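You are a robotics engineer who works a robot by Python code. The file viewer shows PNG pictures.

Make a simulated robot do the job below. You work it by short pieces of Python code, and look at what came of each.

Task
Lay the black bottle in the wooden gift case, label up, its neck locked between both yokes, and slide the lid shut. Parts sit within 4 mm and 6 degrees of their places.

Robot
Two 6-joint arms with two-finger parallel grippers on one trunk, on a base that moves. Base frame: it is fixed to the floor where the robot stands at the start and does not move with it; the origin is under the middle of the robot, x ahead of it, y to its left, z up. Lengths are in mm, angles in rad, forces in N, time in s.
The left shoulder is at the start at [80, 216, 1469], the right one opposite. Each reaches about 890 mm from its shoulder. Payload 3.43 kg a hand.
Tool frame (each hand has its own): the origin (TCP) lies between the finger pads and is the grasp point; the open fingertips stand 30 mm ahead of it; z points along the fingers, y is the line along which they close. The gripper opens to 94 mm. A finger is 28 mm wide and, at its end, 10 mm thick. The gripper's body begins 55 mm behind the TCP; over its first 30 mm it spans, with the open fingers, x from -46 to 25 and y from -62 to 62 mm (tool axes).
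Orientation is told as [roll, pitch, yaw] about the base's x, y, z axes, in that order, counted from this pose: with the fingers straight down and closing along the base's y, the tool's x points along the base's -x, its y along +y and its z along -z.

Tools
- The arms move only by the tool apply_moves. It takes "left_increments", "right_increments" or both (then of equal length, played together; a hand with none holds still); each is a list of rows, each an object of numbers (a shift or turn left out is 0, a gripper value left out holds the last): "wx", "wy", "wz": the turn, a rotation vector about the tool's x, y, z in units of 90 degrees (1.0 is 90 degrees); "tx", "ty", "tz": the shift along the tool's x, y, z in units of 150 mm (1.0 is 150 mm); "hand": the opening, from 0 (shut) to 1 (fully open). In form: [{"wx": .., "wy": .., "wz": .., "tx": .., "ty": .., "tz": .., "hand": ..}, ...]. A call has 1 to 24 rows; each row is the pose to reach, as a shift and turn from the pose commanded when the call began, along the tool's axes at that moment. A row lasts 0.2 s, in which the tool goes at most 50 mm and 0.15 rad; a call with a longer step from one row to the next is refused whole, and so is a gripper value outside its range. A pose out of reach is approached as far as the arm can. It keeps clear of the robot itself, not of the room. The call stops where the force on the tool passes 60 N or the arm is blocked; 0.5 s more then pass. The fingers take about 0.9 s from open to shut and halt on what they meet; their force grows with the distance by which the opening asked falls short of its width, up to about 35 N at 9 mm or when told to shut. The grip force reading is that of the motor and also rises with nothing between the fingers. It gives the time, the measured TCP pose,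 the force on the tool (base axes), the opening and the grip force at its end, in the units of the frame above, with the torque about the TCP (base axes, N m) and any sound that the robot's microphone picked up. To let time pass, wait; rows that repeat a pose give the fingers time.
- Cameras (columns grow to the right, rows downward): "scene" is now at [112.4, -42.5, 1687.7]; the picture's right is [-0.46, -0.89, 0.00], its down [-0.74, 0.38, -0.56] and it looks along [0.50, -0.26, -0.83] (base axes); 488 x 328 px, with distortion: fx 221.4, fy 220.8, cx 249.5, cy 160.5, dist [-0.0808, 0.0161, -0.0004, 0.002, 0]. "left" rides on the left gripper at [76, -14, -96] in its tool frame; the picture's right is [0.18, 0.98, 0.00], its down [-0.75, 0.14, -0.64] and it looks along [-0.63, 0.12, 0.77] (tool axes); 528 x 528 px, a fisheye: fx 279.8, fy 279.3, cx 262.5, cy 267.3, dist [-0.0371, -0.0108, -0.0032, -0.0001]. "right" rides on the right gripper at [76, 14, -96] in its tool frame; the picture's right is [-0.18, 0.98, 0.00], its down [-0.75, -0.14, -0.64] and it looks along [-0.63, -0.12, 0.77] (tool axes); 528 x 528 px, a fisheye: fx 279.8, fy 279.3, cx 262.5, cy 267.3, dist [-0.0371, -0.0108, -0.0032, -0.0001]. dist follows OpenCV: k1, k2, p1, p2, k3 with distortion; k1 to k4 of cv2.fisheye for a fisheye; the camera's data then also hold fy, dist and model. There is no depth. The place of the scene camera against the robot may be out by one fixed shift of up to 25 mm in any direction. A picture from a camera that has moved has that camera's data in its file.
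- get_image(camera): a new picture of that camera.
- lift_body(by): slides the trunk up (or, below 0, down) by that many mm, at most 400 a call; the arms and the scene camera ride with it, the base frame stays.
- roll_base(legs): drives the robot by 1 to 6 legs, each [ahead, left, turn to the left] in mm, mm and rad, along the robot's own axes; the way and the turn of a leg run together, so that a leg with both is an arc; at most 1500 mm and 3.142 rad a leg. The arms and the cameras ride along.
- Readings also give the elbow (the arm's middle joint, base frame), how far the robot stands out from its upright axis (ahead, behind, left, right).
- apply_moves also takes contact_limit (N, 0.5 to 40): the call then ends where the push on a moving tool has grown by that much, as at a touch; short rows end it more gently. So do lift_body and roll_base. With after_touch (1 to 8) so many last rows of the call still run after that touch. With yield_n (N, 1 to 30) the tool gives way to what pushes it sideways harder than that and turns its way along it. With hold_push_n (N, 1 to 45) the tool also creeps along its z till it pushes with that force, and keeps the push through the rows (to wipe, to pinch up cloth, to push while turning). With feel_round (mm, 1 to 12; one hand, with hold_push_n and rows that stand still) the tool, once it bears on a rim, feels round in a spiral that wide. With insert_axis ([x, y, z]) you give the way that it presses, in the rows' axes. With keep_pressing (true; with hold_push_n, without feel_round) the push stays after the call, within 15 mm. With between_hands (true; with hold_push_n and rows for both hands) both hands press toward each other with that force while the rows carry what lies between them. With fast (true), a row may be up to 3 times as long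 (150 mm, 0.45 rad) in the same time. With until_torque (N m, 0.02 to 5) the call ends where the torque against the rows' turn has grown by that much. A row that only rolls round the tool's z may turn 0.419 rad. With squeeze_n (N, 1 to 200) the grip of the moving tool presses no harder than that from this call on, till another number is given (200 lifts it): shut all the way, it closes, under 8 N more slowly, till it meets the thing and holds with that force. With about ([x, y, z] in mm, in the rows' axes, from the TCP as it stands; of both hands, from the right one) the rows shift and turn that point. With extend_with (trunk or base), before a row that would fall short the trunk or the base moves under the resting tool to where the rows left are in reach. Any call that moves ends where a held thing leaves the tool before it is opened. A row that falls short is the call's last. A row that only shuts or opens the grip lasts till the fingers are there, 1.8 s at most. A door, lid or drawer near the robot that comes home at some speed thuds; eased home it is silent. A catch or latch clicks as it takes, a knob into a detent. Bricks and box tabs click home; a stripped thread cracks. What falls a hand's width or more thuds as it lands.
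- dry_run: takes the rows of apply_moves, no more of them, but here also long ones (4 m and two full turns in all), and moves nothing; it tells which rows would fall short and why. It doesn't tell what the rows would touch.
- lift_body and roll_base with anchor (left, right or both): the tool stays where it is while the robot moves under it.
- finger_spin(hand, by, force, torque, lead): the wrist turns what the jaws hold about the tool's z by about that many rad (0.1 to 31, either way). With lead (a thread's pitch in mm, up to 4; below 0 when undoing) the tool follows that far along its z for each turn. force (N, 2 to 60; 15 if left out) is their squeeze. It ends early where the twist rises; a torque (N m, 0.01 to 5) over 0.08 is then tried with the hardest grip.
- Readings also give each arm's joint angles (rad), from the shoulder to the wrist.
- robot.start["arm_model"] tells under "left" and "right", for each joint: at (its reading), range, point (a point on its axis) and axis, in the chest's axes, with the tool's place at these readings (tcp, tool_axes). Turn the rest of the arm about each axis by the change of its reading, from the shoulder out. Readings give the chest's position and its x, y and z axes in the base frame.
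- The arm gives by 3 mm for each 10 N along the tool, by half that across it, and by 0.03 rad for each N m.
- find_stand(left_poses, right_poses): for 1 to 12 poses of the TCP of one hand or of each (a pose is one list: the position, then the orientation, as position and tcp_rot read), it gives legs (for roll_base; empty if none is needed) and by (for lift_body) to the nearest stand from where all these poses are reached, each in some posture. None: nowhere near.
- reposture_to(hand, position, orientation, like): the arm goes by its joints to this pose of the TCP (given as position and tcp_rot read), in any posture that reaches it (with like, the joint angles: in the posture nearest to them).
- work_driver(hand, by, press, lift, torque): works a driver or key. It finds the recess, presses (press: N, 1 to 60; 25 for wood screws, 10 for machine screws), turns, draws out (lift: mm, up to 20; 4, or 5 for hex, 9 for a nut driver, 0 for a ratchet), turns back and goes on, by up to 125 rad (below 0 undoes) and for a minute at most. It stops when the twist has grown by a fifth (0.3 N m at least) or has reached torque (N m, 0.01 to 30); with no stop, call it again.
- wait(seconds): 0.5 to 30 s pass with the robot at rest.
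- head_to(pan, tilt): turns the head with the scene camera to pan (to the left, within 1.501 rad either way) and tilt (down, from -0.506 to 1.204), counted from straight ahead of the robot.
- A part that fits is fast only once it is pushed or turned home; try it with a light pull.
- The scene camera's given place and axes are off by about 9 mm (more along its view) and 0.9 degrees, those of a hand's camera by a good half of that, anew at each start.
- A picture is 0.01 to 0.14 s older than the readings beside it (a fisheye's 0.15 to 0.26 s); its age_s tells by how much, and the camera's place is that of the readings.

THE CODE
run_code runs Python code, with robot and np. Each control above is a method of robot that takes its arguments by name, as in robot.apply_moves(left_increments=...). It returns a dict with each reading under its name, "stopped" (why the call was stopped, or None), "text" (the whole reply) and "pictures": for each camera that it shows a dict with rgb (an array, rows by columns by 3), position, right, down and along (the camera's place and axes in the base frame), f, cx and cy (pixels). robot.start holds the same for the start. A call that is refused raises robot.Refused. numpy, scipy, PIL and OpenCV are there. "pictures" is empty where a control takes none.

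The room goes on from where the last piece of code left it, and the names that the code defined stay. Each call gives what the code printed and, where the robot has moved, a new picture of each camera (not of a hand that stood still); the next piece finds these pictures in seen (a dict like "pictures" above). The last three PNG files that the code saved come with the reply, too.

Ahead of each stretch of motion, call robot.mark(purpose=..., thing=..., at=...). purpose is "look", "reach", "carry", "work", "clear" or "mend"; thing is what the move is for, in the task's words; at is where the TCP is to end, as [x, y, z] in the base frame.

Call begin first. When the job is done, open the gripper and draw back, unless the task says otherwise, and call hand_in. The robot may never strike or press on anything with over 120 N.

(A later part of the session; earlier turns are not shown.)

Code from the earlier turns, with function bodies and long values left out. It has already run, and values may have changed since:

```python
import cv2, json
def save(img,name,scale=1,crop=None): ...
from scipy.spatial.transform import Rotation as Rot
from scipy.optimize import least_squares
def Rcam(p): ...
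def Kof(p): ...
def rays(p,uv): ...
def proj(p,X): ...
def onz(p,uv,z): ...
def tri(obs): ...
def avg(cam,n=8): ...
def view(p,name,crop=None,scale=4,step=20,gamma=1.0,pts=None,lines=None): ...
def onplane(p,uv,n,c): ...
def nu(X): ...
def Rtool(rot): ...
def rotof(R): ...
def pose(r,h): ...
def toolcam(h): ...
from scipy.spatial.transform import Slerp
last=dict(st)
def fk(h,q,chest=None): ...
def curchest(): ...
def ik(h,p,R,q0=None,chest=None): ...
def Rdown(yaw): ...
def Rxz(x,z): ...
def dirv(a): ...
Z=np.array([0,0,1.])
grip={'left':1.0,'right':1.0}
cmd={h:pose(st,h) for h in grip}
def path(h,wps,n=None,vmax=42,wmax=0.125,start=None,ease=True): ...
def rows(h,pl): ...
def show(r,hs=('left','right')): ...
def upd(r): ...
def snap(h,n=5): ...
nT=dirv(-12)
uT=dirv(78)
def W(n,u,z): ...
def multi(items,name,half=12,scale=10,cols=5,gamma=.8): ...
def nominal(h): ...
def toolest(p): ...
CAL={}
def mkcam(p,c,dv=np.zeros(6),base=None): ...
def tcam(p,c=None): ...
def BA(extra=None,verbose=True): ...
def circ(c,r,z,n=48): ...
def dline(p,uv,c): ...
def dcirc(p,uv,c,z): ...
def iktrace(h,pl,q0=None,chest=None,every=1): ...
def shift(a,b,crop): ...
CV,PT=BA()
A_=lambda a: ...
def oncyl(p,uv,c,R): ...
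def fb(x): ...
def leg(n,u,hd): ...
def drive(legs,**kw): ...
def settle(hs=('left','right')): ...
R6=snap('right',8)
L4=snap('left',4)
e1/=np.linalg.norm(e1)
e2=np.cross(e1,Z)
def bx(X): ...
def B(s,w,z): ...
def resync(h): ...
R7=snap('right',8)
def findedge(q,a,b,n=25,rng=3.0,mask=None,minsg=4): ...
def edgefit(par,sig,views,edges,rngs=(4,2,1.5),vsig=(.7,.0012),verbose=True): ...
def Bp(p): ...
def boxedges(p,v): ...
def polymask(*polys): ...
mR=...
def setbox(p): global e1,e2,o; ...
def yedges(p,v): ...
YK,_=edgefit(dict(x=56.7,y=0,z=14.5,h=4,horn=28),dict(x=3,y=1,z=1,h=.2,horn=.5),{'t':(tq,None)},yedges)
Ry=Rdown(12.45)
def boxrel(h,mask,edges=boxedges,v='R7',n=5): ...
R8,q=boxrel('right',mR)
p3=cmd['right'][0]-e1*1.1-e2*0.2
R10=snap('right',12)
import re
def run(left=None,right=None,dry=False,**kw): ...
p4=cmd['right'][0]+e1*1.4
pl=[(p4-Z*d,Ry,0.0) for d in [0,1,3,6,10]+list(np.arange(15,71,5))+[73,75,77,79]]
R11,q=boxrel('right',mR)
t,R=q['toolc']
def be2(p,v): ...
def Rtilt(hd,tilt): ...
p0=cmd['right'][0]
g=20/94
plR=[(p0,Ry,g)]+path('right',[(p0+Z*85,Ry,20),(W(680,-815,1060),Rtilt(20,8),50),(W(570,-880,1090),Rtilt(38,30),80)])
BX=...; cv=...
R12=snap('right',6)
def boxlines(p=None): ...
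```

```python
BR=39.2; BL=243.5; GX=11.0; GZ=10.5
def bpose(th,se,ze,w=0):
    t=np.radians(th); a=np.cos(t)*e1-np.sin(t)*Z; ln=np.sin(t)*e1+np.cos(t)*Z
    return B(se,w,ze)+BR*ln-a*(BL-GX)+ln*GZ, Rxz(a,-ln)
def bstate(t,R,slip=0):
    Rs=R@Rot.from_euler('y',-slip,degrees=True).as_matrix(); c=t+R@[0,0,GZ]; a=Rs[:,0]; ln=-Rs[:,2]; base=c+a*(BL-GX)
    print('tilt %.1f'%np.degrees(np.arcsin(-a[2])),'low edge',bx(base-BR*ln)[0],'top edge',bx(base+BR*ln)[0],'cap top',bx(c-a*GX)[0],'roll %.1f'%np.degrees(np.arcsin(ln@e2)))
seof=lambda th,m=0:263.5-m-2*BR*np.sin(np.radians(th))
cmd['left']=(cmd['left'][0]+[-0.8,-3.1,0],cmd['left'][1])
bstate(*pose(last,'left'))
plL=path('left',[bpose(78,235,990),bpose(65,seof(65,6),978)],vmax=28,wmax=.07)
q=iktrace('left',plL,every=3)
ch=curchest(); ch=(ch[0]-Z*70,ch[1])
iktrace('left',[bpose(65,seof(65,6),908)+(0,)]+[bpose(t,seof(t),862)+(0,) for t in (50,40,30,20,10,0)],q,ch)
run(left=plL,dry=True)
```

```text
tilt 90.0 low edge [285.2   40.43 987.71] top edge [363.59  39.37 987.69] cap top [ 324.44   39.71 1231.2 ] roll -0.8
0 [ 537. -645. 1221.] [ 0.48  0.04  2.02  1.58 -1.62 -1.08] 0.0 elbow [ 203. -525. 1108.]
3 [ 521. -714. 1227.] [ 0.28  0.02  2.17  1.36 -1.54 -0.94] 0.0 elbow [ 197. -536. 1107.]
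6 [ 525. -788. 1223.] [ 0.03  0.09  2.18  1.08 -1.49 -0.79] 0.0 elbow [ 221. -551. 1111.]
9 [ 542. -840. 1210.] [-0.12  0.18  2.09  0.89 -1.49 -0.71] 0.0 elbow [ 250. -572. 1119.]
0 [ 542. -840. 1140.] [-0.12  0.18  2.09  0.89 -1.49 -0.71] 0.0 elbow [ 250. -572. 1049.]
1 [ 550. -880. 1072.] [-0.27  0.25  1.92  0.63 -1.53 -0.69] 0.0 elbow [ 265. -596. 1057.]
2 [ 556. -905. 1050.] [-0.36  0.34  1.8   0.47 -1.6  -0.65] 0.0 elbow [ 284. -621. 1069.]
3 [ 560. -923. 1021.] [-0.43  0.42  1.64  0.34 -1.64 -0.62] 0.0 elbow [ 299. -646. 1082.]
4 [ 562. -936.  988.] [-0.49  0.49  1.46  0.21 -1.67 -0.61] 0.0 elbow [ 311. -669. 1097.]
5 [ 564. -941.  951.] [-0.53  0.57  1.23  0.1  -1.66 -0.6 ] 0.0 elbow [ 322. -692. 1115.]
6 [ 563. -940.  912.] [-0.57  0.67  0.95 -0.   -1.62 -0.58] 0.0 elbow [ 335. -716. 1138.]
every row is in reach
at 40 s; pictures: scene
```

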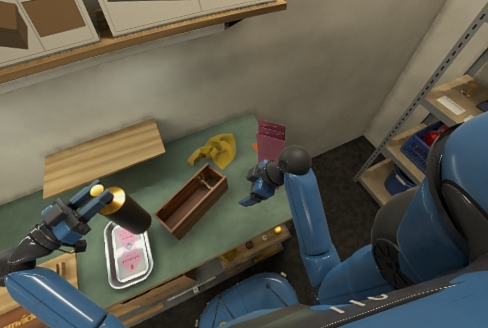

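```python
robot.mark(purpose='carry',thing='black bottle',at=bpose(0,263.5,858)[0].tolist())
r=run(left=plL+[plL[-1]])
def slipcheck(pic):
    A=cv2.cvtColor(L4['rgb'],cv2.COLOR_RGB2GRAY).astype(np.float32); Bm=cv2.cvtColor(pic['rgb'],cv2.COLOR_RGB2GRAY).astype(np.float32)
    gold=lambda p:(p['rgb'][...,0].astype(np.float32)-p['rgb'][...,2])
    A,Bm=gold(L4),gold(pic); T=A[50:150,255:335]
    m=cv2.matchTemplate(Bm[0:220,200:400],T,cv2.TM_CCOEFF_NORMED); y,x=np.unravel_index(m.argmax(),m.shape)
    M=np.array([[1,0,x+200],[0,1,y]],np.float32); cc,M=cv2.findTransformECC(T,Bm,M,cv2.MOTION_AFFINE,(3,200,1e-6),None,3)
    u0=np.array([[300,80],[290,125],[272,125],[312,130],[280,90],[318,95.]]); u1=np.c_[u0-[255,50],np.ones(6)]@M.T
    tq=tcam(L4); d=rays(tq,u0); w=tq['position'][1:]-[0,GZ]; a=(d[:,1:]**2).sum(1); b=d[:,1:]@w; X=tq['position']+d*((-b-np.sqrt(b*b-a*(w@w-BR**2)))/a)[:,None]
    c=np.array([0,0,GZ]); s=least_squares(lambda x:np.r_[(proj(tq,Rot.from_euler('y',-x[0],degrees=True).apply(X-c)+c+x[1:])-u1).ravel()/.2,x[1:]/[.5,.5,.2]],np.zeros(4))
    print('slip deg, shift',s.x,'cc %.3f'%cc); return s.x[0]
L5=snap('left'); sl=slipcheck(L5); bstate(*toolest(L5),sl)
R13=snap('right')
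def bottlelines(t,R,slip=0):
    Rs=R@Rot.from_euler('y',-slip,degrees=True).as_matrix(); c=t+R@[0,0,GZ]; an=np.linspace(0,2*np.pi,25)
    return [c+np.c_[np.full(25,x-GX),r*np.cos(an),r*np.sin(an)]@Rs.T for x,r in ((BL,BR),(59.5,BR),(48,13.8),(22.4,15.5),(0,15.5))]
view(mkcam(R13,CAL['right']),'r2.png',(160,120,420,340),4,20,gamma=.7,lines=boxlines()+bottlelines(*toolest(L5),sl))
```

```text
t 43.1 stopped: None chest [31.1, -733.0, 1468.9]
left [ 540.  -837.5 1210. ] [  0.29 -65.15 -77.64] err [-1.59  2.31  0.28] [-0.12 -0.15  0.35] F [0.1, 0.8, -5.6] T [-0.2, -0.03, 0.0] gap 31.1 gf 35.1 q [-0.124, 0.176, 0.0, 2.101, 0.888, -1.48, -0.71]
left joints allow a turn about the tool's z of : [2.269, -3.665]
left cam in tool [ 76.56 -15.48 -95.4 ]
slip deg, shift [ 0.25  0.24 -0.07 -0.03] cc 0.991
tilt 65.4 low edge [187.23  -1.97 977.49] top edge [ 258.52   -2.42 1010.11] cap top [ 121.57   -1.71 1215.23] roll -0.3
right cam in tool [ 77.87  14.88 -96.27]
at 43 s; pictures: scene, left, r2.png
```

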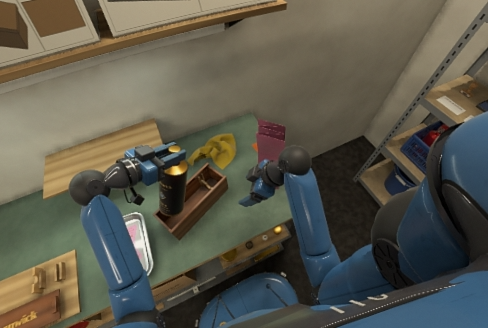

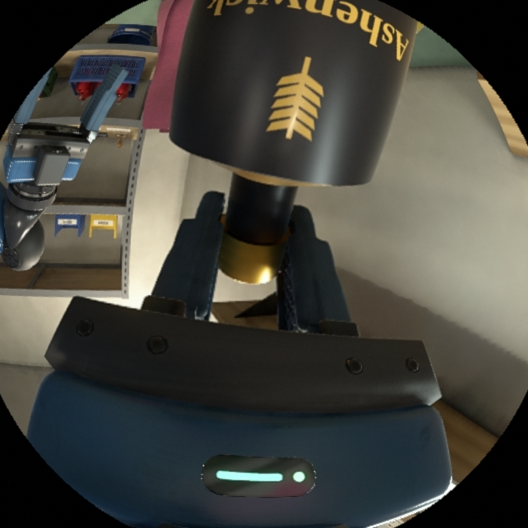

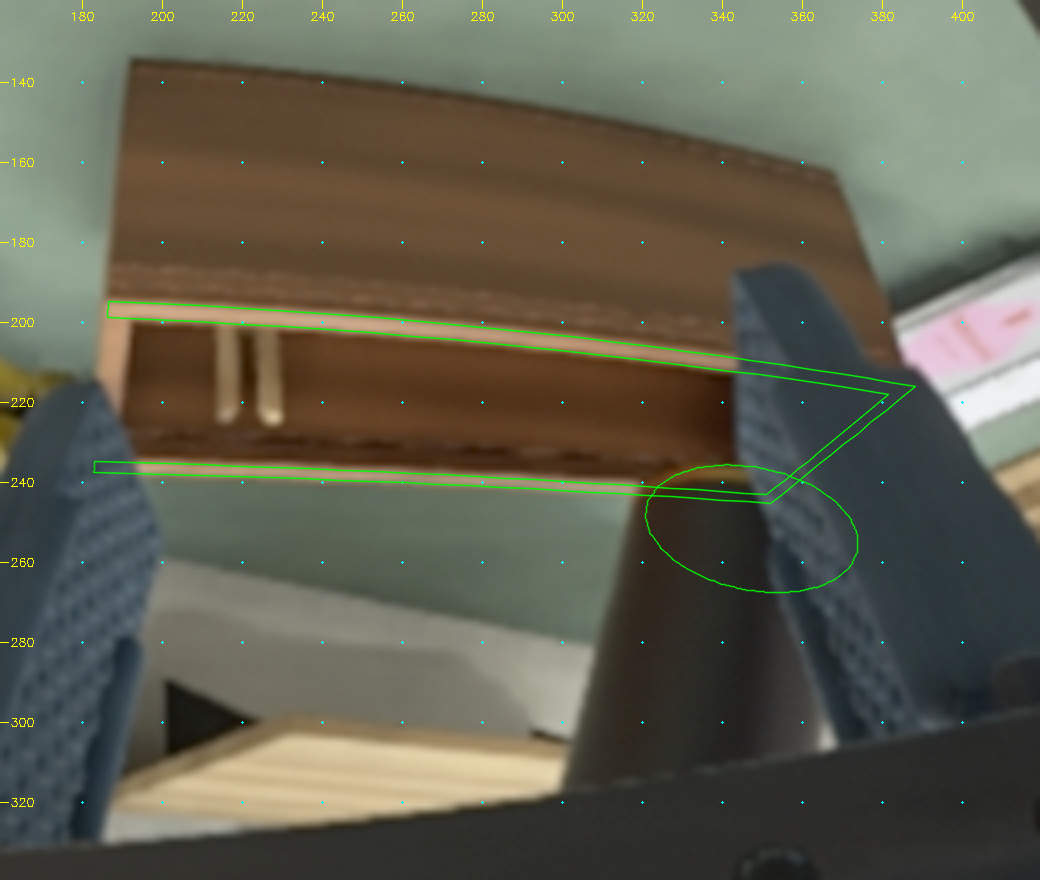

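```python
off=e2*2.0-e1*1.0
p,R=bpose(65,seof(65,6),950)
r=run(left=path('left',[(p+off,R)],n=4),contact_limit=6)
def lift(by,**kw):
    c0=curchest()[0]; r=robot.lift_body(by=by,**kw); upd(r); d=curchest()[0]-c0
    for h in cmd:
        if kw.get('anchor') not in (h,'both'): cmd[h]=(cmd[h][0]+Z*d[2],cmd[h][1])
    show(r); return r
if r['stopped'] is None:
    bstate(*pose(last,'left'),sl)
    r=lift(-70,contact_limit=6)
L6=snap('left'); sl=slipcheck(L6); bstate(*toolest(L6),sl)
R14=snap('right')
view(mkcam(R14,CAL['right']),'r2.png',(160,120,420,340),4,20,gamma=.7,lines=boxlines()+bottlelines(*toolest(L6),sl))
```

```text
t 44.6 stopped: None chest [31.2, -733.3, 1468.9]
left [ 542.2 -839.5 1182.9] [  0.17 -64.97 -77.58] err [-1.56  0.87  1.18] [ 0.04 -0.07  0.31] F [0.3, -0.1, -5.8] T [-0.22, -0.03, 0.0] gap 31.1 gf 35.0 q [-0.126, 0.141, 0.0, 2.049, 0.892, -1.429, -0.777]
left joints allow a turn about the tool's z of : [2.094, -3.665]
tilt 65.2 low edge [185.75   0.67 950.93] top edge [256.93   0.25 983.79] cap top [ 119.28    0.73 1188.45] roll -0.3
t 49.7 stopped: None chest [30.9, -732.7, 1399.3]
left [ 541.  -839.1 1112. ] [  0.29 -64.86 -77.75] err [-2.76  1.27 -0.12] [ 0.16 -0.09  0.24] F [-1.2, 1.0, -5.9] T [-0.23, -0.06, 0.0] gap 31.1 gf 34.6 q [-0.126, 0.14, 0.0, 2.049, 0.89, -1.428, -0.78]
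right [ 374.3 -979.8 1018.3] [ -0.11 -29.97  38.27] err [-0.28 -0.52 -2.1 ] [-0.1  -0.03  0.22] F [-0.3, 0.0, 0.4] T [0.01, 0.02, -0.01] gap 80.7 gf 0.1 q [0.138, -0.19, 0.0, 2.403, 0.459, -1.883, -0.798]
left cam in tool [ 77.37 -14.94 -96.67]
slip deg, shift [ 2.53  0.27 -0.07 -0.02] cc 0.995
tilt 67.4 low edge [178.46  -0.69 877.35] top edge [250.81  -1.1  907.53] cap top [ 120.91   -0.78 1117.18] roll -0.3
right cam in tool [ 76.09  15.25 -96.65]
at 50 s; pictures: scene, right, left, r2.png
```

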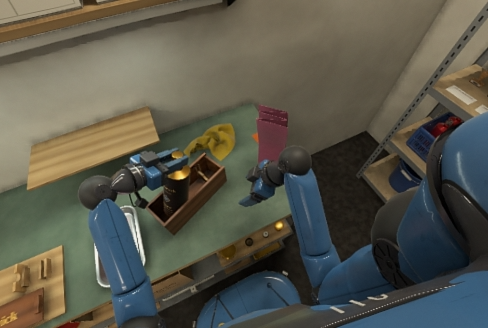

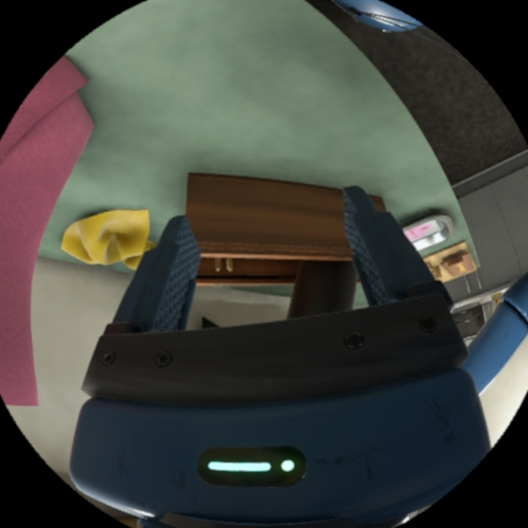

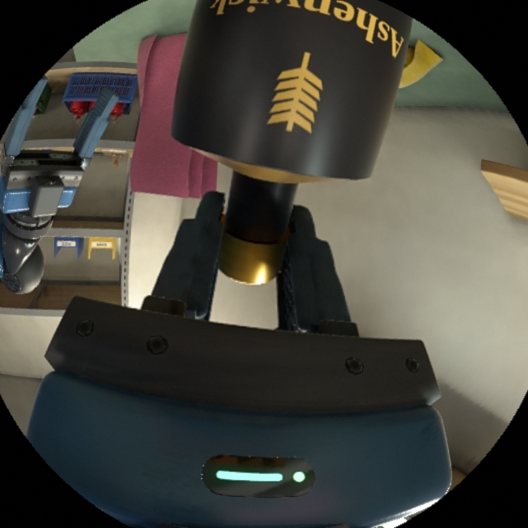

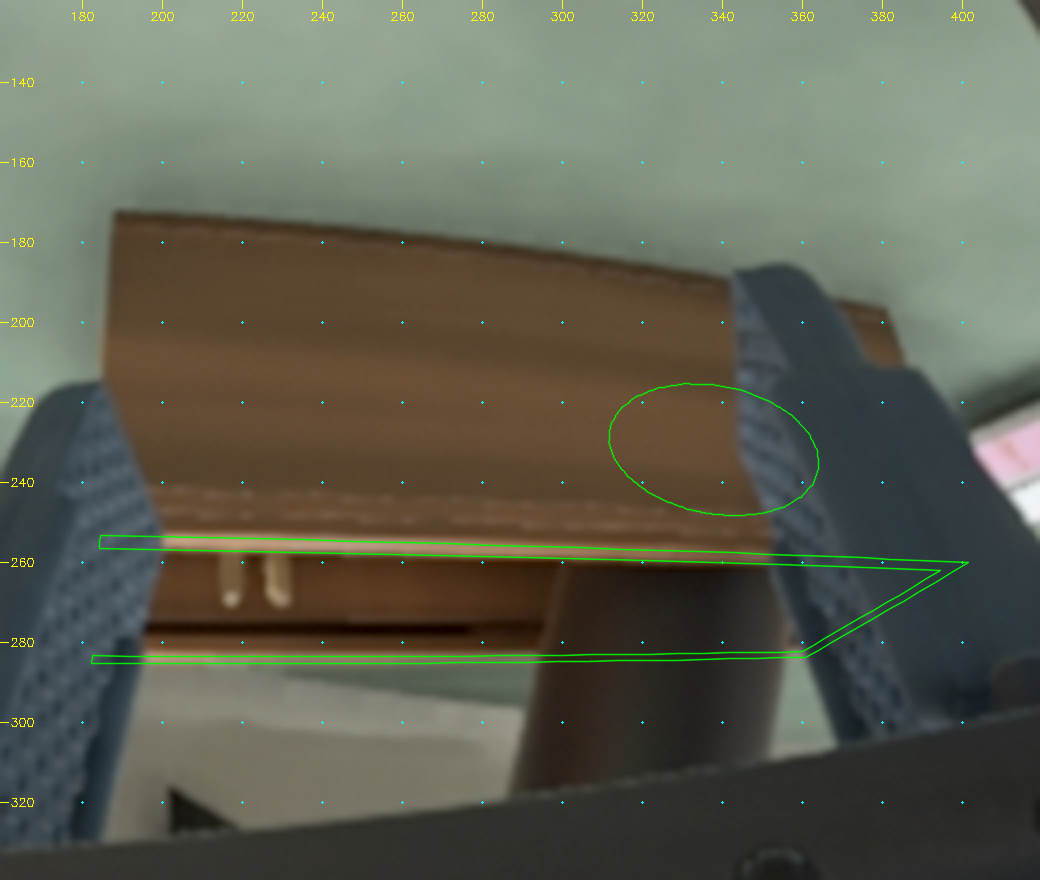

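```python
def ppose(s,z,tool_th,w=0):
    t=np.radians(tool_th); a=np.cos(t)*e1-np.sin(t)*Z; ln=np.sin(t)*e1+np.cos(t)*Z
    return B(s,w,z)+ln*GZ, Rxz(a,-ln)
def pivot(th,se,ze):
    t=np.radians(th); return se+BR*np.sin(t)-(BL-GX)*np.cos(t), ze+BR*np.cos(t)+(BL-GX)*np.sin(t)
off=e2*2.2-e1*1.0
fr=[.04,.15,.3,.46,.62,.78,.92,1.0]
pl=[]
for f in fr:
    s_,z_=pivot(67.4+(41-67.4)*f,178.5+(198-178.5)*f,877.3+(867-877.3)*f); p,R=ppose(s_,z_,65+(38-65)*f); pl.append((p+off,R,0.0))
print([np.linalg.norm(a[0]-b[0]).round(1) for a,b in zip([cmd['left']]+pl,pl)])
r=run(left=pl)
L7=snap('left'); sl=slipcheck(L7); bstate(*toolest(L7),sl)
view(mkcam(L7,CAL['left']),'l1.png',(0,0,528,400),2,40,gamma=.7,lines=boxlines())
```

```text
[np.float64(2.7), np.float64(10.4), np.float64(14.3), np.float64(15.4), np.float64(15.7), np.float64(15.9), np.float64(14.1), np.float64(8.2)]
t 51.8 stopped: None chest [31.2, -732.9, 1399.3]
left [ 559.9 -916.  1057.8] [ -0.06 -38.22 -77.69] err [-0.74  1.05  0.41] [-0.22 -0.    0.  ] F [0.1, -0.9, -6.4] T [-0.48, -0.09, 0.01] gap 31.5 gf 35.3 q [-0.384, 0.384, 0.0, 1.765, 0.443, -1.625, -0.62]
left joints allow a turn about the tool's z of : [2.269, -3.491]
left cam in tool [ 76.   -16.52 -95.72]
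slip deg, shift [ 4.05  0.79 -0.26 -0.08] cc 0.944
tilt 42.3 low edge [194.04   0.06 864.06] top edge [246.76   0.07 922.08] cap top [  40.18    0.52 1056.82] roll 0.0
at 52 s; pictures: scene, left, l1.png
```

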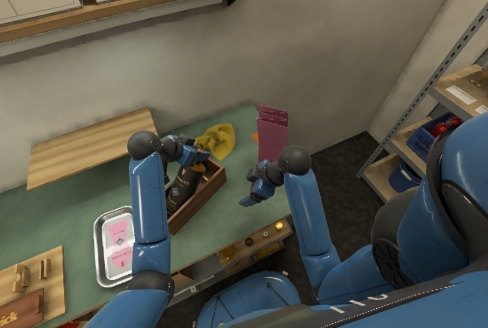

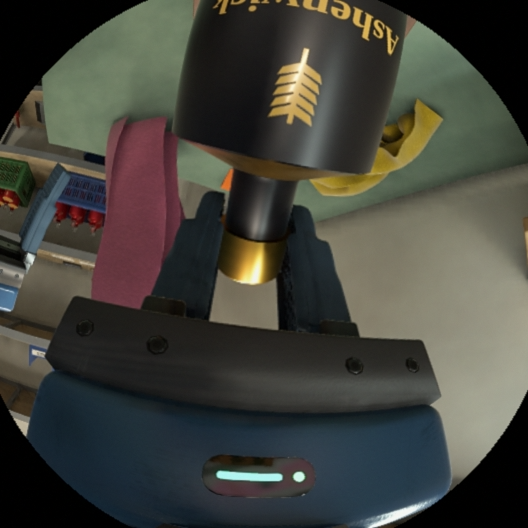

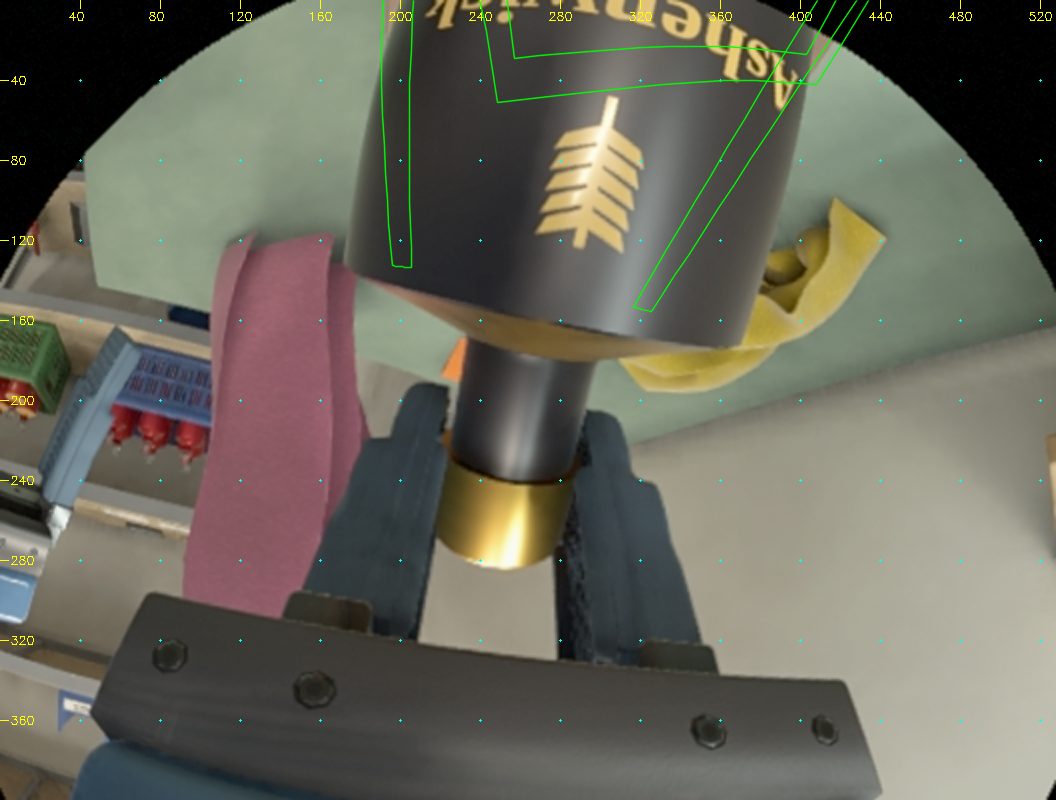

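```python
GX=10.4
off=e2*1.8-e1*0.8
pl=[]
for f in [.05,.18,.36,.55,.74,.91,1.0]:
    s_,z_=pivot(42.3+(18-42.3)*f,194.5+(238.5-194.5)*f,864+(861-864)*f); p,R=ppose(s_,z_,38+(13-38)*f); pl.append((p+off,R,0.0))
print([np.linalg.norm(a[0]-b[0]).round(1) for a,b in zip([cmd['left']]+pl,pl)])
r=run(left=pl)
L8=snap('left'); L8['gap']=31.4; sl=slipcheck(L8); bstate(*toolest(L8),sl)
view(mkcam(L8,CAL['left']),'l1.png',(100,0,460,320),3,20,gamma=.7,lines=boxlines())
```

```text
[np.float64(2.8), np.float64(9.7), np.float64(14.0), np.float64(15.4), np.float64(16.0), np.float64(14.9), np.float64(8.1)]
t 53.6 stopped: None chest [30.2, -733.0, 1399.4]
left [ 564.9 -939.1  979.7] [  0.4  -12.2  -77.86] err [-0.29  0.73 -0.84] [ 0.86 -0.21 -0.05] F [0.5, -1.3, -1.3] T [0.01, -0.03, -0.01] gap 31.5 gf 35.2 q [-0.524, 0.565, 0.0, 1.333, 0.12, -1.719, -0.599]
left joints allow a turn about the tool's z of : [2.269, -3.491]
left cam in tool [ 75.99 -16.54 -95.95]
slip deg, shift [ 5.53  0.2  -0.2   0.01] cc 0.990
tilt 17.7 low edge [239.15   1.19 861.1 ] top edge [263.01   0.73 935.77] cap top [ 19.14   0.45 972.56] roll -0.3
at 54 s; pictures: scene, left, l1.png
```

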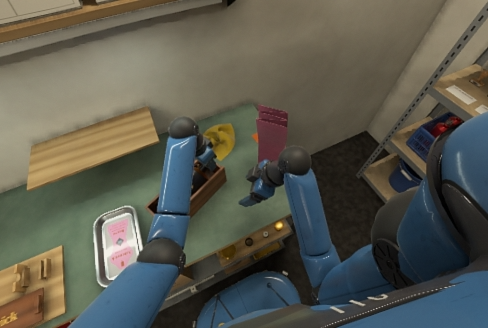

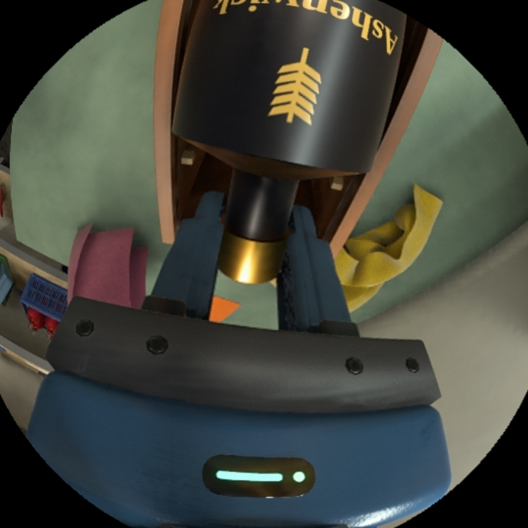

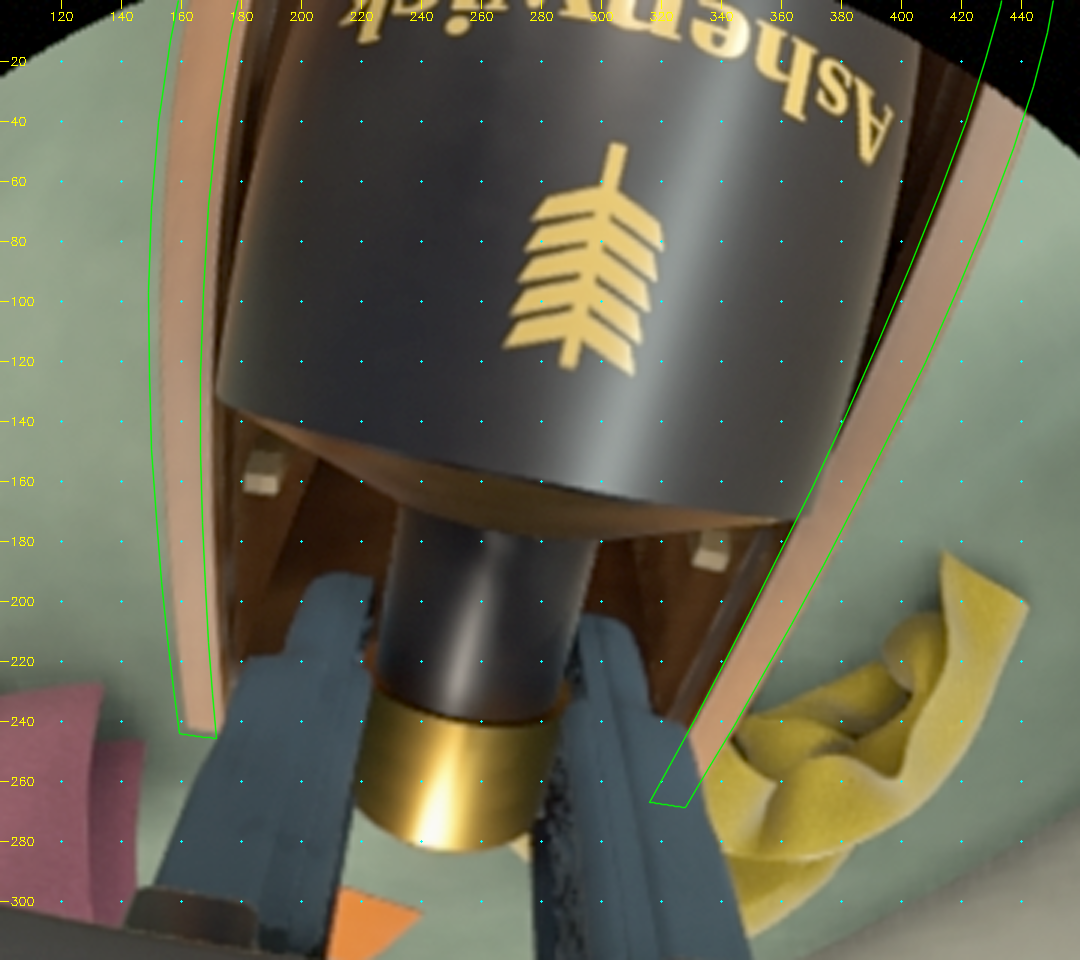

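```python
mL=polymask([(195,0),(408,0),(408,15),(392,100),(372,174),(345,200),(332,240),(360,330),(450,340),(450,528),(0,528),(40,290),(150,290),(180,218),(176,130)])
def bedgesL(p,v):
    B=Bp(p); L,Wo,Wi,zt=[p[k] for k in('L','Wo','Wi','zt')]
    return {'no':(B(2,-Wo,zt),B(150,-Wo,zt)),'ni':(B(2,-Wi,zt),B(150,-Wi,zt)),'fo':(B(20,Wo,zt),B(150,Wo,zt)),'fi':(B(25,Wi,zt),B(150,Wi,zt)),'ne':(B(0,-Wo+2,zt),B(0,-Wi-2,zt))}
_,cvl=edgefit(BX,dict(ox=.01),{'L':(L8,mL)},bedgesL,rngs=(6,3,1.5),vsig=(2,.0015))
t,R=cvl['L']['toolc']; bstate(t,R,sl+.7); print('pivot',bx(t+R@[0,0,GZ]),'cmd',bx(cmd['left'][0]+cmd['left'][1]@[0,0,GZ]))
print('ribs',bx(onz(cvl['L'],[(181,163.5),(191.5,165),(330,188.5),(341,190)],937)))
view(cvl['L'],'l1.png',(100,0,460,320),3,20,gamma=.7,lines=boxlines()+bottlelines(t,R,sl+.7)[1:])
```

```text
L.no:34/-0.2/0.5 L.ni:32/0.1/0.2 L.fo:37/-0.1/0.1 L.fi:29/0.1/0.1 L.ne:3/0.0/0.1
{'ox': (569.91, 0.01)}
dv [[-1.27, 0.45, 1.55]]
tilt 18.9 low edge [237.42  -0.35 858.24] top edge [262.86  -0.64 932.4 ] cap top [ 19.82  -0.71 974.34] roll -0.2
pivot [[ 29.66  -0.7  970.96]] cmd [[ 28.12   1.8  970.31]]
ribs [[ 45.22 -42.65 937.  ]
 [ 44.97 -36.98 937.  ]
 [ 45.2   36.53 937.  ]
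 [ 45.94  42.7  937.  ]]
at 54 s; pictures: l1.png
```

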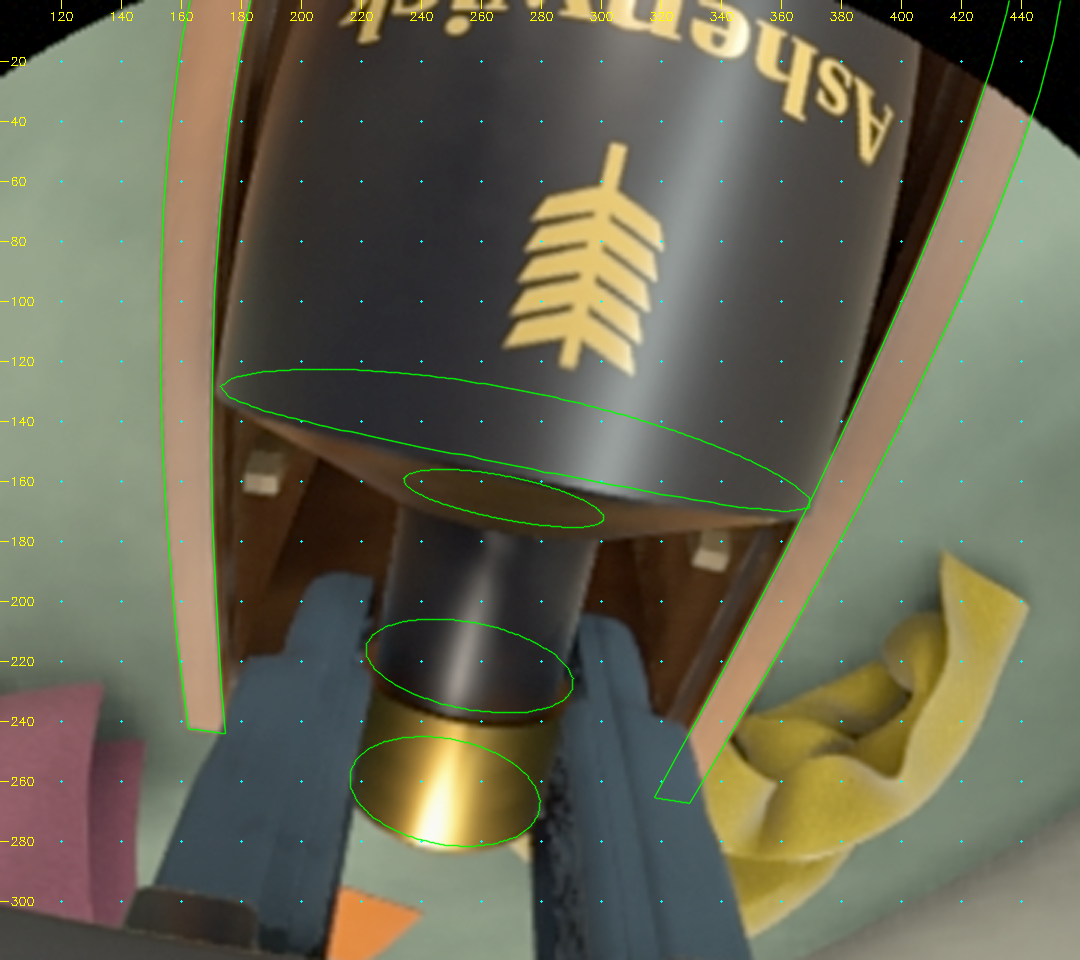

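```python
GX=11.3
pl=[]
zs=[968,964]+list(np.arange(959,903,-5))+[901,899,897,895.5,894]
for z in zs:
    f=min((970.3-z)/(970.3-897),1); p,R=ppose(28.1+1.7*min(1,2*f),z,13-18.5*f,1.8+.6*min(1,3*f)); pl.append((p,R,0.0))
r=run(left=pl,contact_limit=7)
L9=snap('left'); L9['gap']=31.4; sl=slipcheck(L9); bstate(*toolest(L9),sl+.7)
view(mkcam(L9,CAL['left']),'l1.png',(0,0,528,400),2,20,gamma=.7,lines=boxlines()+bottlelines(*toolest(L9),sl+.7)[1:])
```

```text
t 58.0 stopped: stopped in row 19 (left hand): the force on the tool changed by as much as was asked; the commanded pose now lies on the row's line, as far along as the tool got chest [30.5, -732.6, 1400.6]
left [ 565.1 -940.9  908.5] [  0.29   5.73 -77.41] err [-1.02  0.41 -0.03] [ 0.55 -0.17  0.3 ] F [1.5, -0.7, -0.8] T [-0.33, -0.09, -0.01] gap 31.5 gf 34.8 q [-0.586, 0.764, 0.0, 0.768, -0.058, -1.613, -0.557]
left joints allow a turn about the tool's z of : [2.443, -3.491]
stopped in row 19 (left hand) : the force on the tool changed by as much as was asked; the commanded pose now lies on the row's line, as far along as the tool got
left cam in tool [ 76.5  -15.72 -97.13]
slip deg, shift [ 5.33 -0.04 -0.34  0.06] cc 0.964
tilt 0.3 low edge [262.74  -0.63 858.3 ] top edge [263.11  -1.04 936.69] cap top [ 19.43   0.82 898.68] roll -0.3
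at 58 s; pictures: scene, left, l1.png
```

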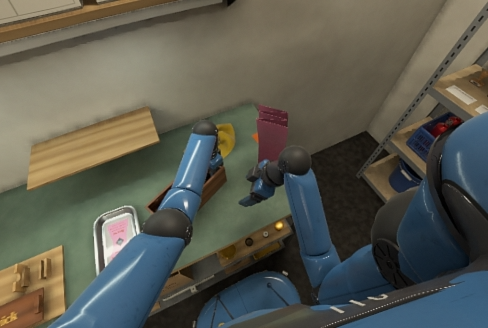

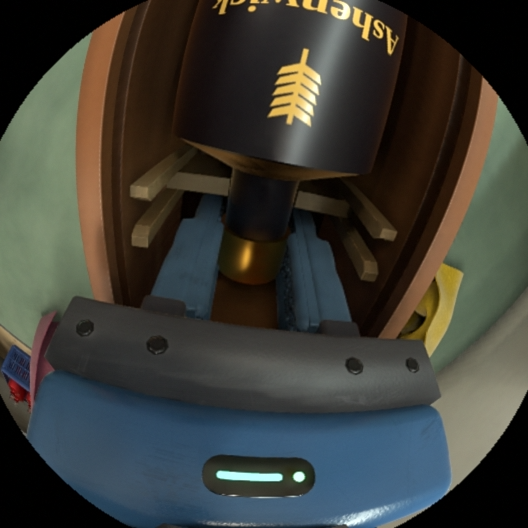

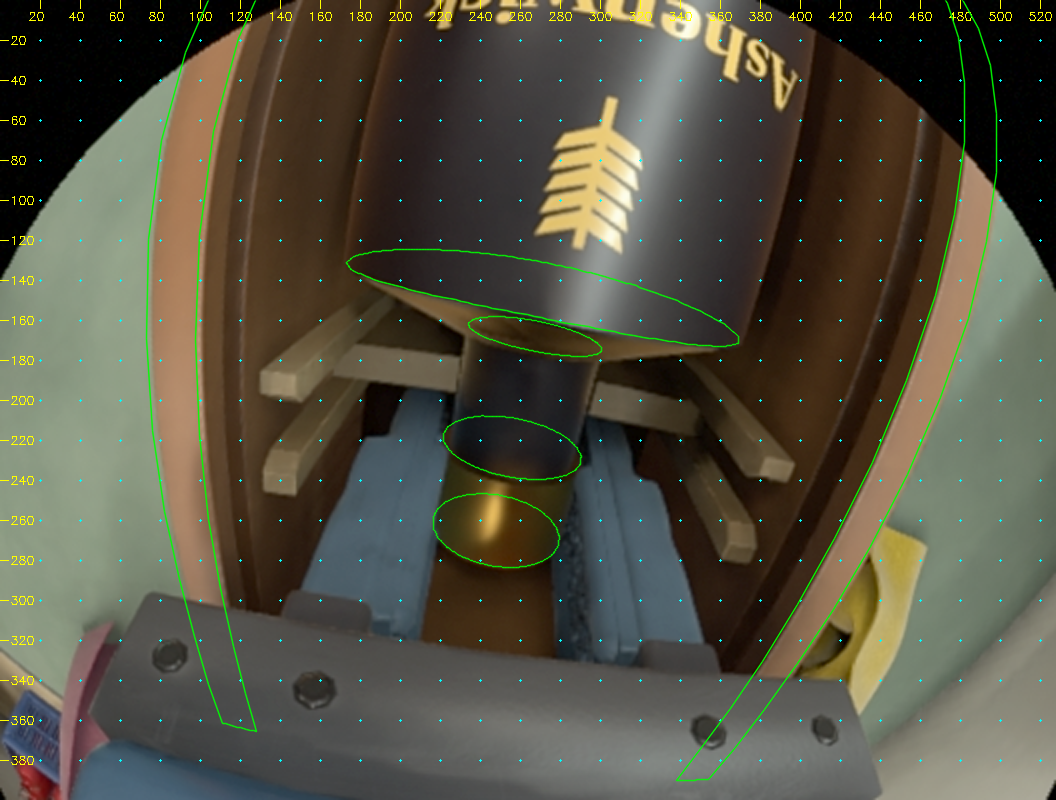

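```python
mL2=polymask([(0,290),(80,290),(440,335),(528,335),(528,528),(0,528)])
def bedgesL2(p,v):
    B=Bp(p); L,Wo,Wi,zt=[p[k] for k in('L','Wo','Wi','zt')]
    return {'no':(B(40,-Wo,zt),B(125,-Wo,zt)),'ni':(B(40,-Wi,zt),B(125,-Wi,zt)),'fo':(B(30,Wo,zt),B(125,Wo,zt)),'fi':(B(30,Wi,zt),B(125,Wi,zt))}
L9=snap('left',10); L9['gap']=31.4
_,cvl=edgefit(BX,dict(ox=.01),{'L':(L9,mL2)},bedgesL2,rngs=(6,3,1.5),vsig=(2,.0015))
q9=cvl['L']; bstate(*q9['toolc'],sl+.7)
view(q9,'l1.png',(60,100,200,260),6,10,gamma=.6,pts=[B(s,-BX['Wi'],z) for s in (80,) for z in (941,948,954)])
view(q9,'l2.png',(350,110,500,290),6,10,gamma=.6,pts=[B(s,BX['Wi'],z) for s in (85,) for z in (941,948,954)])
y1=(PT['y1NL']+PT['y1NR']+PT['y1FL']+PT['y1FR'])/4; print(nu(y1))
hm=W(600,-690,1150); RhL=Rxz(-nT,-uT); RhR=Rxz(-nT,uT)
print(ik('left',hm+uT*35,RhL,[0,0,0,2,1.5,-1.5,0])); print(ik('right',hm-uT*38,RhR,[0,0,0,2,1.5,-1.5,0]),ik('right',hm-uT*38,RhR,[0,0,0,2,-1.5,-1.5,0]))
p0,Rl=cmd['left']; grip['left']=44/94
plL=[(p0,Rl,44/94)]+path('left',[(p0+Z*100-e1*2,Rl,44),(W(715,-690,1045),Rtilt(-62,0),44),(W(680,-300,1030),Rdown(-22),36),(W(687,-107,965),Rdown(-12.5),32)],vmax=45)
print(len(plL)); iktrace('left',plL,every=2); run(left=plL,dry=True)
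```

```text
left cam in tool [ 76.5  -15.72 -97.13]
L.no:32/0.1/0.2 L.ni:34/-0.1/0.1 L.fo:32/-0.1/0.1 L.fi:34/0.1/0.1
{'ox': (569.91, 0.01)}
dv [[-0.8, -0.17, 0.24]]
tilt 0.3 low edge [262.74  -1.07 858.51] top edge [263.13  -1.51 936.9 ] cap top [ 19.44  -0.01 898.92] roll -0.3
[[ 672.36 -107.19  899.63]]
(array([ 0.13,  0.01,  0.  ,  2.03,  1.63, -1.69,  0.47]), np.float64(8.61164131903615e-06))
(array([ 0.02,  0.  ,  0.  ,  2.04,  1.58, -1.59,  0.47]), np.float64(8.155509651159238e-06)) (array([ 0.02,  0.  ,  0.  ,  2.04,  1.58, -1.59,  0.47]), np.float64(3.670797410040977e-05))
22
0 [ 566. -941.  909.] [-0.58  0.76  0.76 -0.05 -1.6  -0.57] 0.0 elbow [ 348. -735. 1165.]
2 [ 566. -943.  966.] [-0.58  0.75  0.96 -0.05 -1.79 -0.57] 0.0 elbow [ 346. -734. 1162.]
4 [ 565. -929. 1023.] [-0.56  0.73  1.19 -0.04 -1.97 -0.53] 0.0 elbow [ 345. -725. 1155.]
6 [ 556. -831. 1045.] [-0.42  0.47  1.66 -0.   -2.01 -0.47] 32.9 elbow [ 312. -654. 1094.]
8 [ 559. -747. 1044.] [-0.27  0.32  1.86 -0.   -2.01 -0.47] 44.5 elbow [ 286. -607. 1069.]
10 [ 567. -661. 1042.] [-0.08  0.24  1.96 -0.   -2.01 -0.5 ] 48.8 elbow [ 271. -573. 1058.]
12 [ 579. -575. 1039.] [ 0.12  0.23  1.97 -0.   -2.01 -0.55] 47.7 elbow [ 271. -548. 1056.]
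14 [ 593. -490. 1034.] [ 0.32  0.28  1.9   0.   -2.01 -0.59] 42.0 elbow [ 288. -523. 1063.]
16 [ 608. -408. 1026.] [ 0.49  0.38  1.75  0.   -2.01 -0.64] 30.2 elbow [ 315. -492. 1078.]
18 [ 626. -329. 1002.] [ 0.62  0.53  1.48  0.   -2.01 -0.71] 0.0 elbow [ 349. -451. 1106.]
20 [ 646. -261.  971.] [ 0.72  0.65  1.17  0.   -1.82 -0.74] 0.0 elbow [ 369. -416. 1134.]
21 [ 650. -247.  965.] [ 0.74  0.68  1.09  0.   -1.77 -0.75] 0.0 elbow [ 375. -408. 1142.]
left hand would fall short: row 6, 7, 8, 9, 10, 11, 12, 13, 14, 15, 16, 17, 18, 19, 20, 21, 22 (row 6: joint 5 at its end (1 is at the shoulder); short by 34.0 mm and 0.07 rad; another posture of the arm reaches the last pose; with extend_with the robot looks for a place from which the rows are in reach)
at 58 s; pictures: scene, l1.png, l2.png
```

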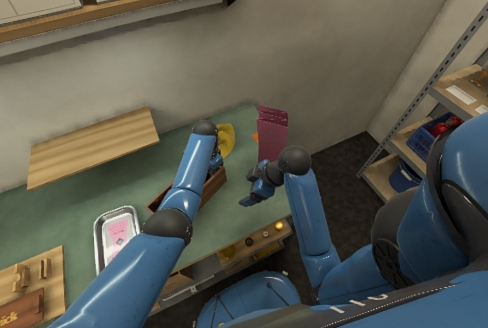

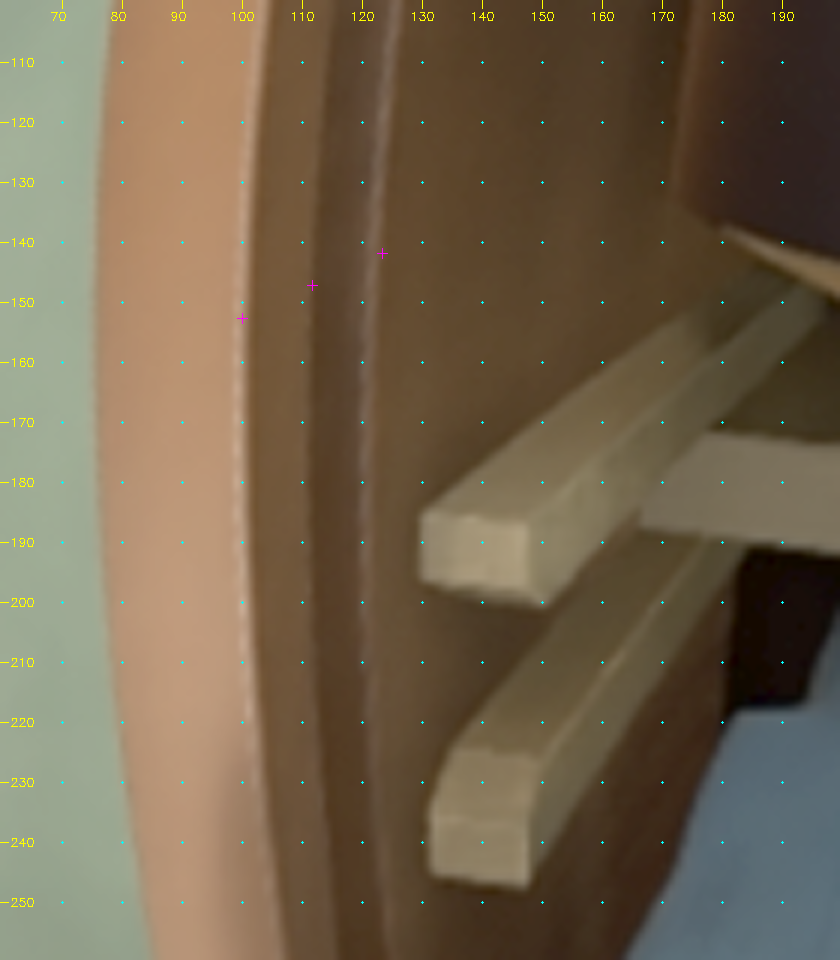

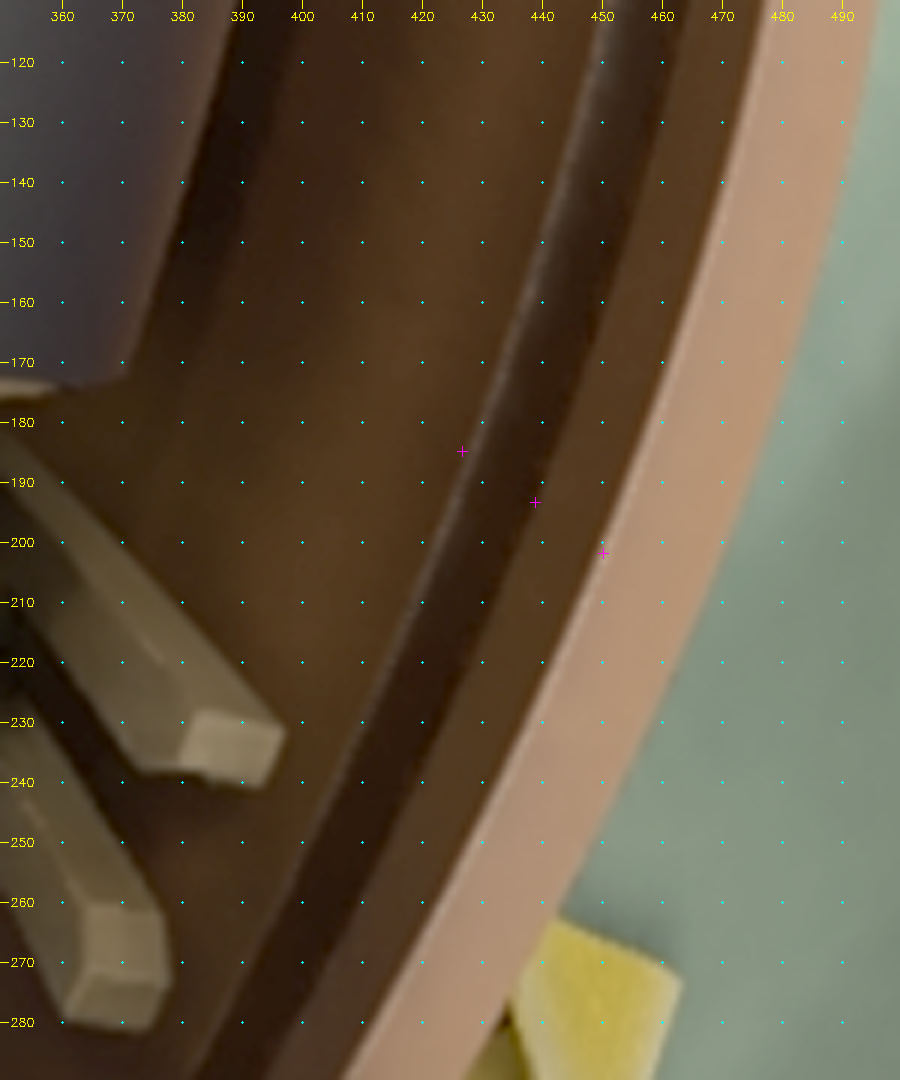

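```python
def lean(R,hd,deg): return Rot.from_rotvec(np.cross(-Z,dirv(hd))*np.radians(deg)).as_matrix()@R
plL=[(p0,Rl,44/94)]+path('left',[(p0+Z*92-e1*2,Rl,44),(W(720,-720,1030),lean(Rdown(-65),-32,14),44),(W(695,-500,1025),lean(Rdown(-42),-10,17),40),(W(682,-270,1005),lean(Rdown(-22),18,8),36),(W(687,-107,962),Rdown(-12.5),32)],vmax=45)
print(len(plL)); iktrace('left',plL,every=3); r=run(left=plL,dry=True)
if 'every row is in reach' in r['text']:
    robot.mark(purpose='clear',thing='black bottle',at=plL[4][0].tolist())
    r=run(left=plL[:5])
    L10=snap('left'); L10['gap']=44
    view(mkcam(L10,CAL['left']),'l1.png',(100,0,460,320),3,20,gamma=.7,lines=boxlines())
```

```text
22
0 [ 566. -941.  909.] [-0.58  0.76  0.76 -0.05 -1.6  -0.57] 0.0 elbow [ 348. -735. 1165.]
3 [ 567. -943. 1001.] [-0.58  0.76  1.05 -0.05 -1.89 -0.58] 0.0 elbow [ 348. -735. 1164.]
6 [ 555. -858. 1030.] [-0.48  0.42  1.73 -0.03 -1.93 -0.47] 0.0 elbow [ 294. -653. 1085.]
9 [ 564. -732. 1028.] [-0.25  0.25  1.98 -0.04 -1.96 -0.47] 0.0 elbow [ 266. -594. 1059.]
12 [ 581. -594. 1023.] [ 0.08  0.19  2.05 -0.   -1.97 -0.54] 0.0 elbow [ 257. -552. 1052.]
15 [ 601. -462. 1012.] [ 0.38  0.28  1.9   0.01 -2.   -0.64] 0.0 elbow [ 287. -515. 1063.]
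18 [ 627. -334.  990.] [ 0.62  0.47  1.54  0.   -1.93 -0.72] 0.0 elbow [ 333. -460. 1094.]
21 [ 650. -247.  962.] [ 0.74  0.68  1.08  0.   -1.76 -0.75] 0.0 elbow [ 375. -408. 1142.]
every row is in reach
t 60.5 stopped: None chest [30.1, -732.3, 1400.6]
left [ 560.6 -926.7 1015.3] [  3.04   0.34 -73.28] err [-2.95  1.9  -0.16] [0.48 0.01 0.31] F [0.8, 0.3, 1.0] T [0.0, 0.02, -0.02] gap 44.2 gf 0.0 q [-0.572, 0.66, 0.0, 1.295, -0.052, -1.934, -0.518]
left joints allow a turn about the tool's z of : [2.443, -3.491]
left cam in tool [ 76.46 -15.62 -97.31]
at 61 s; pictures: scene, left, l1.png
```

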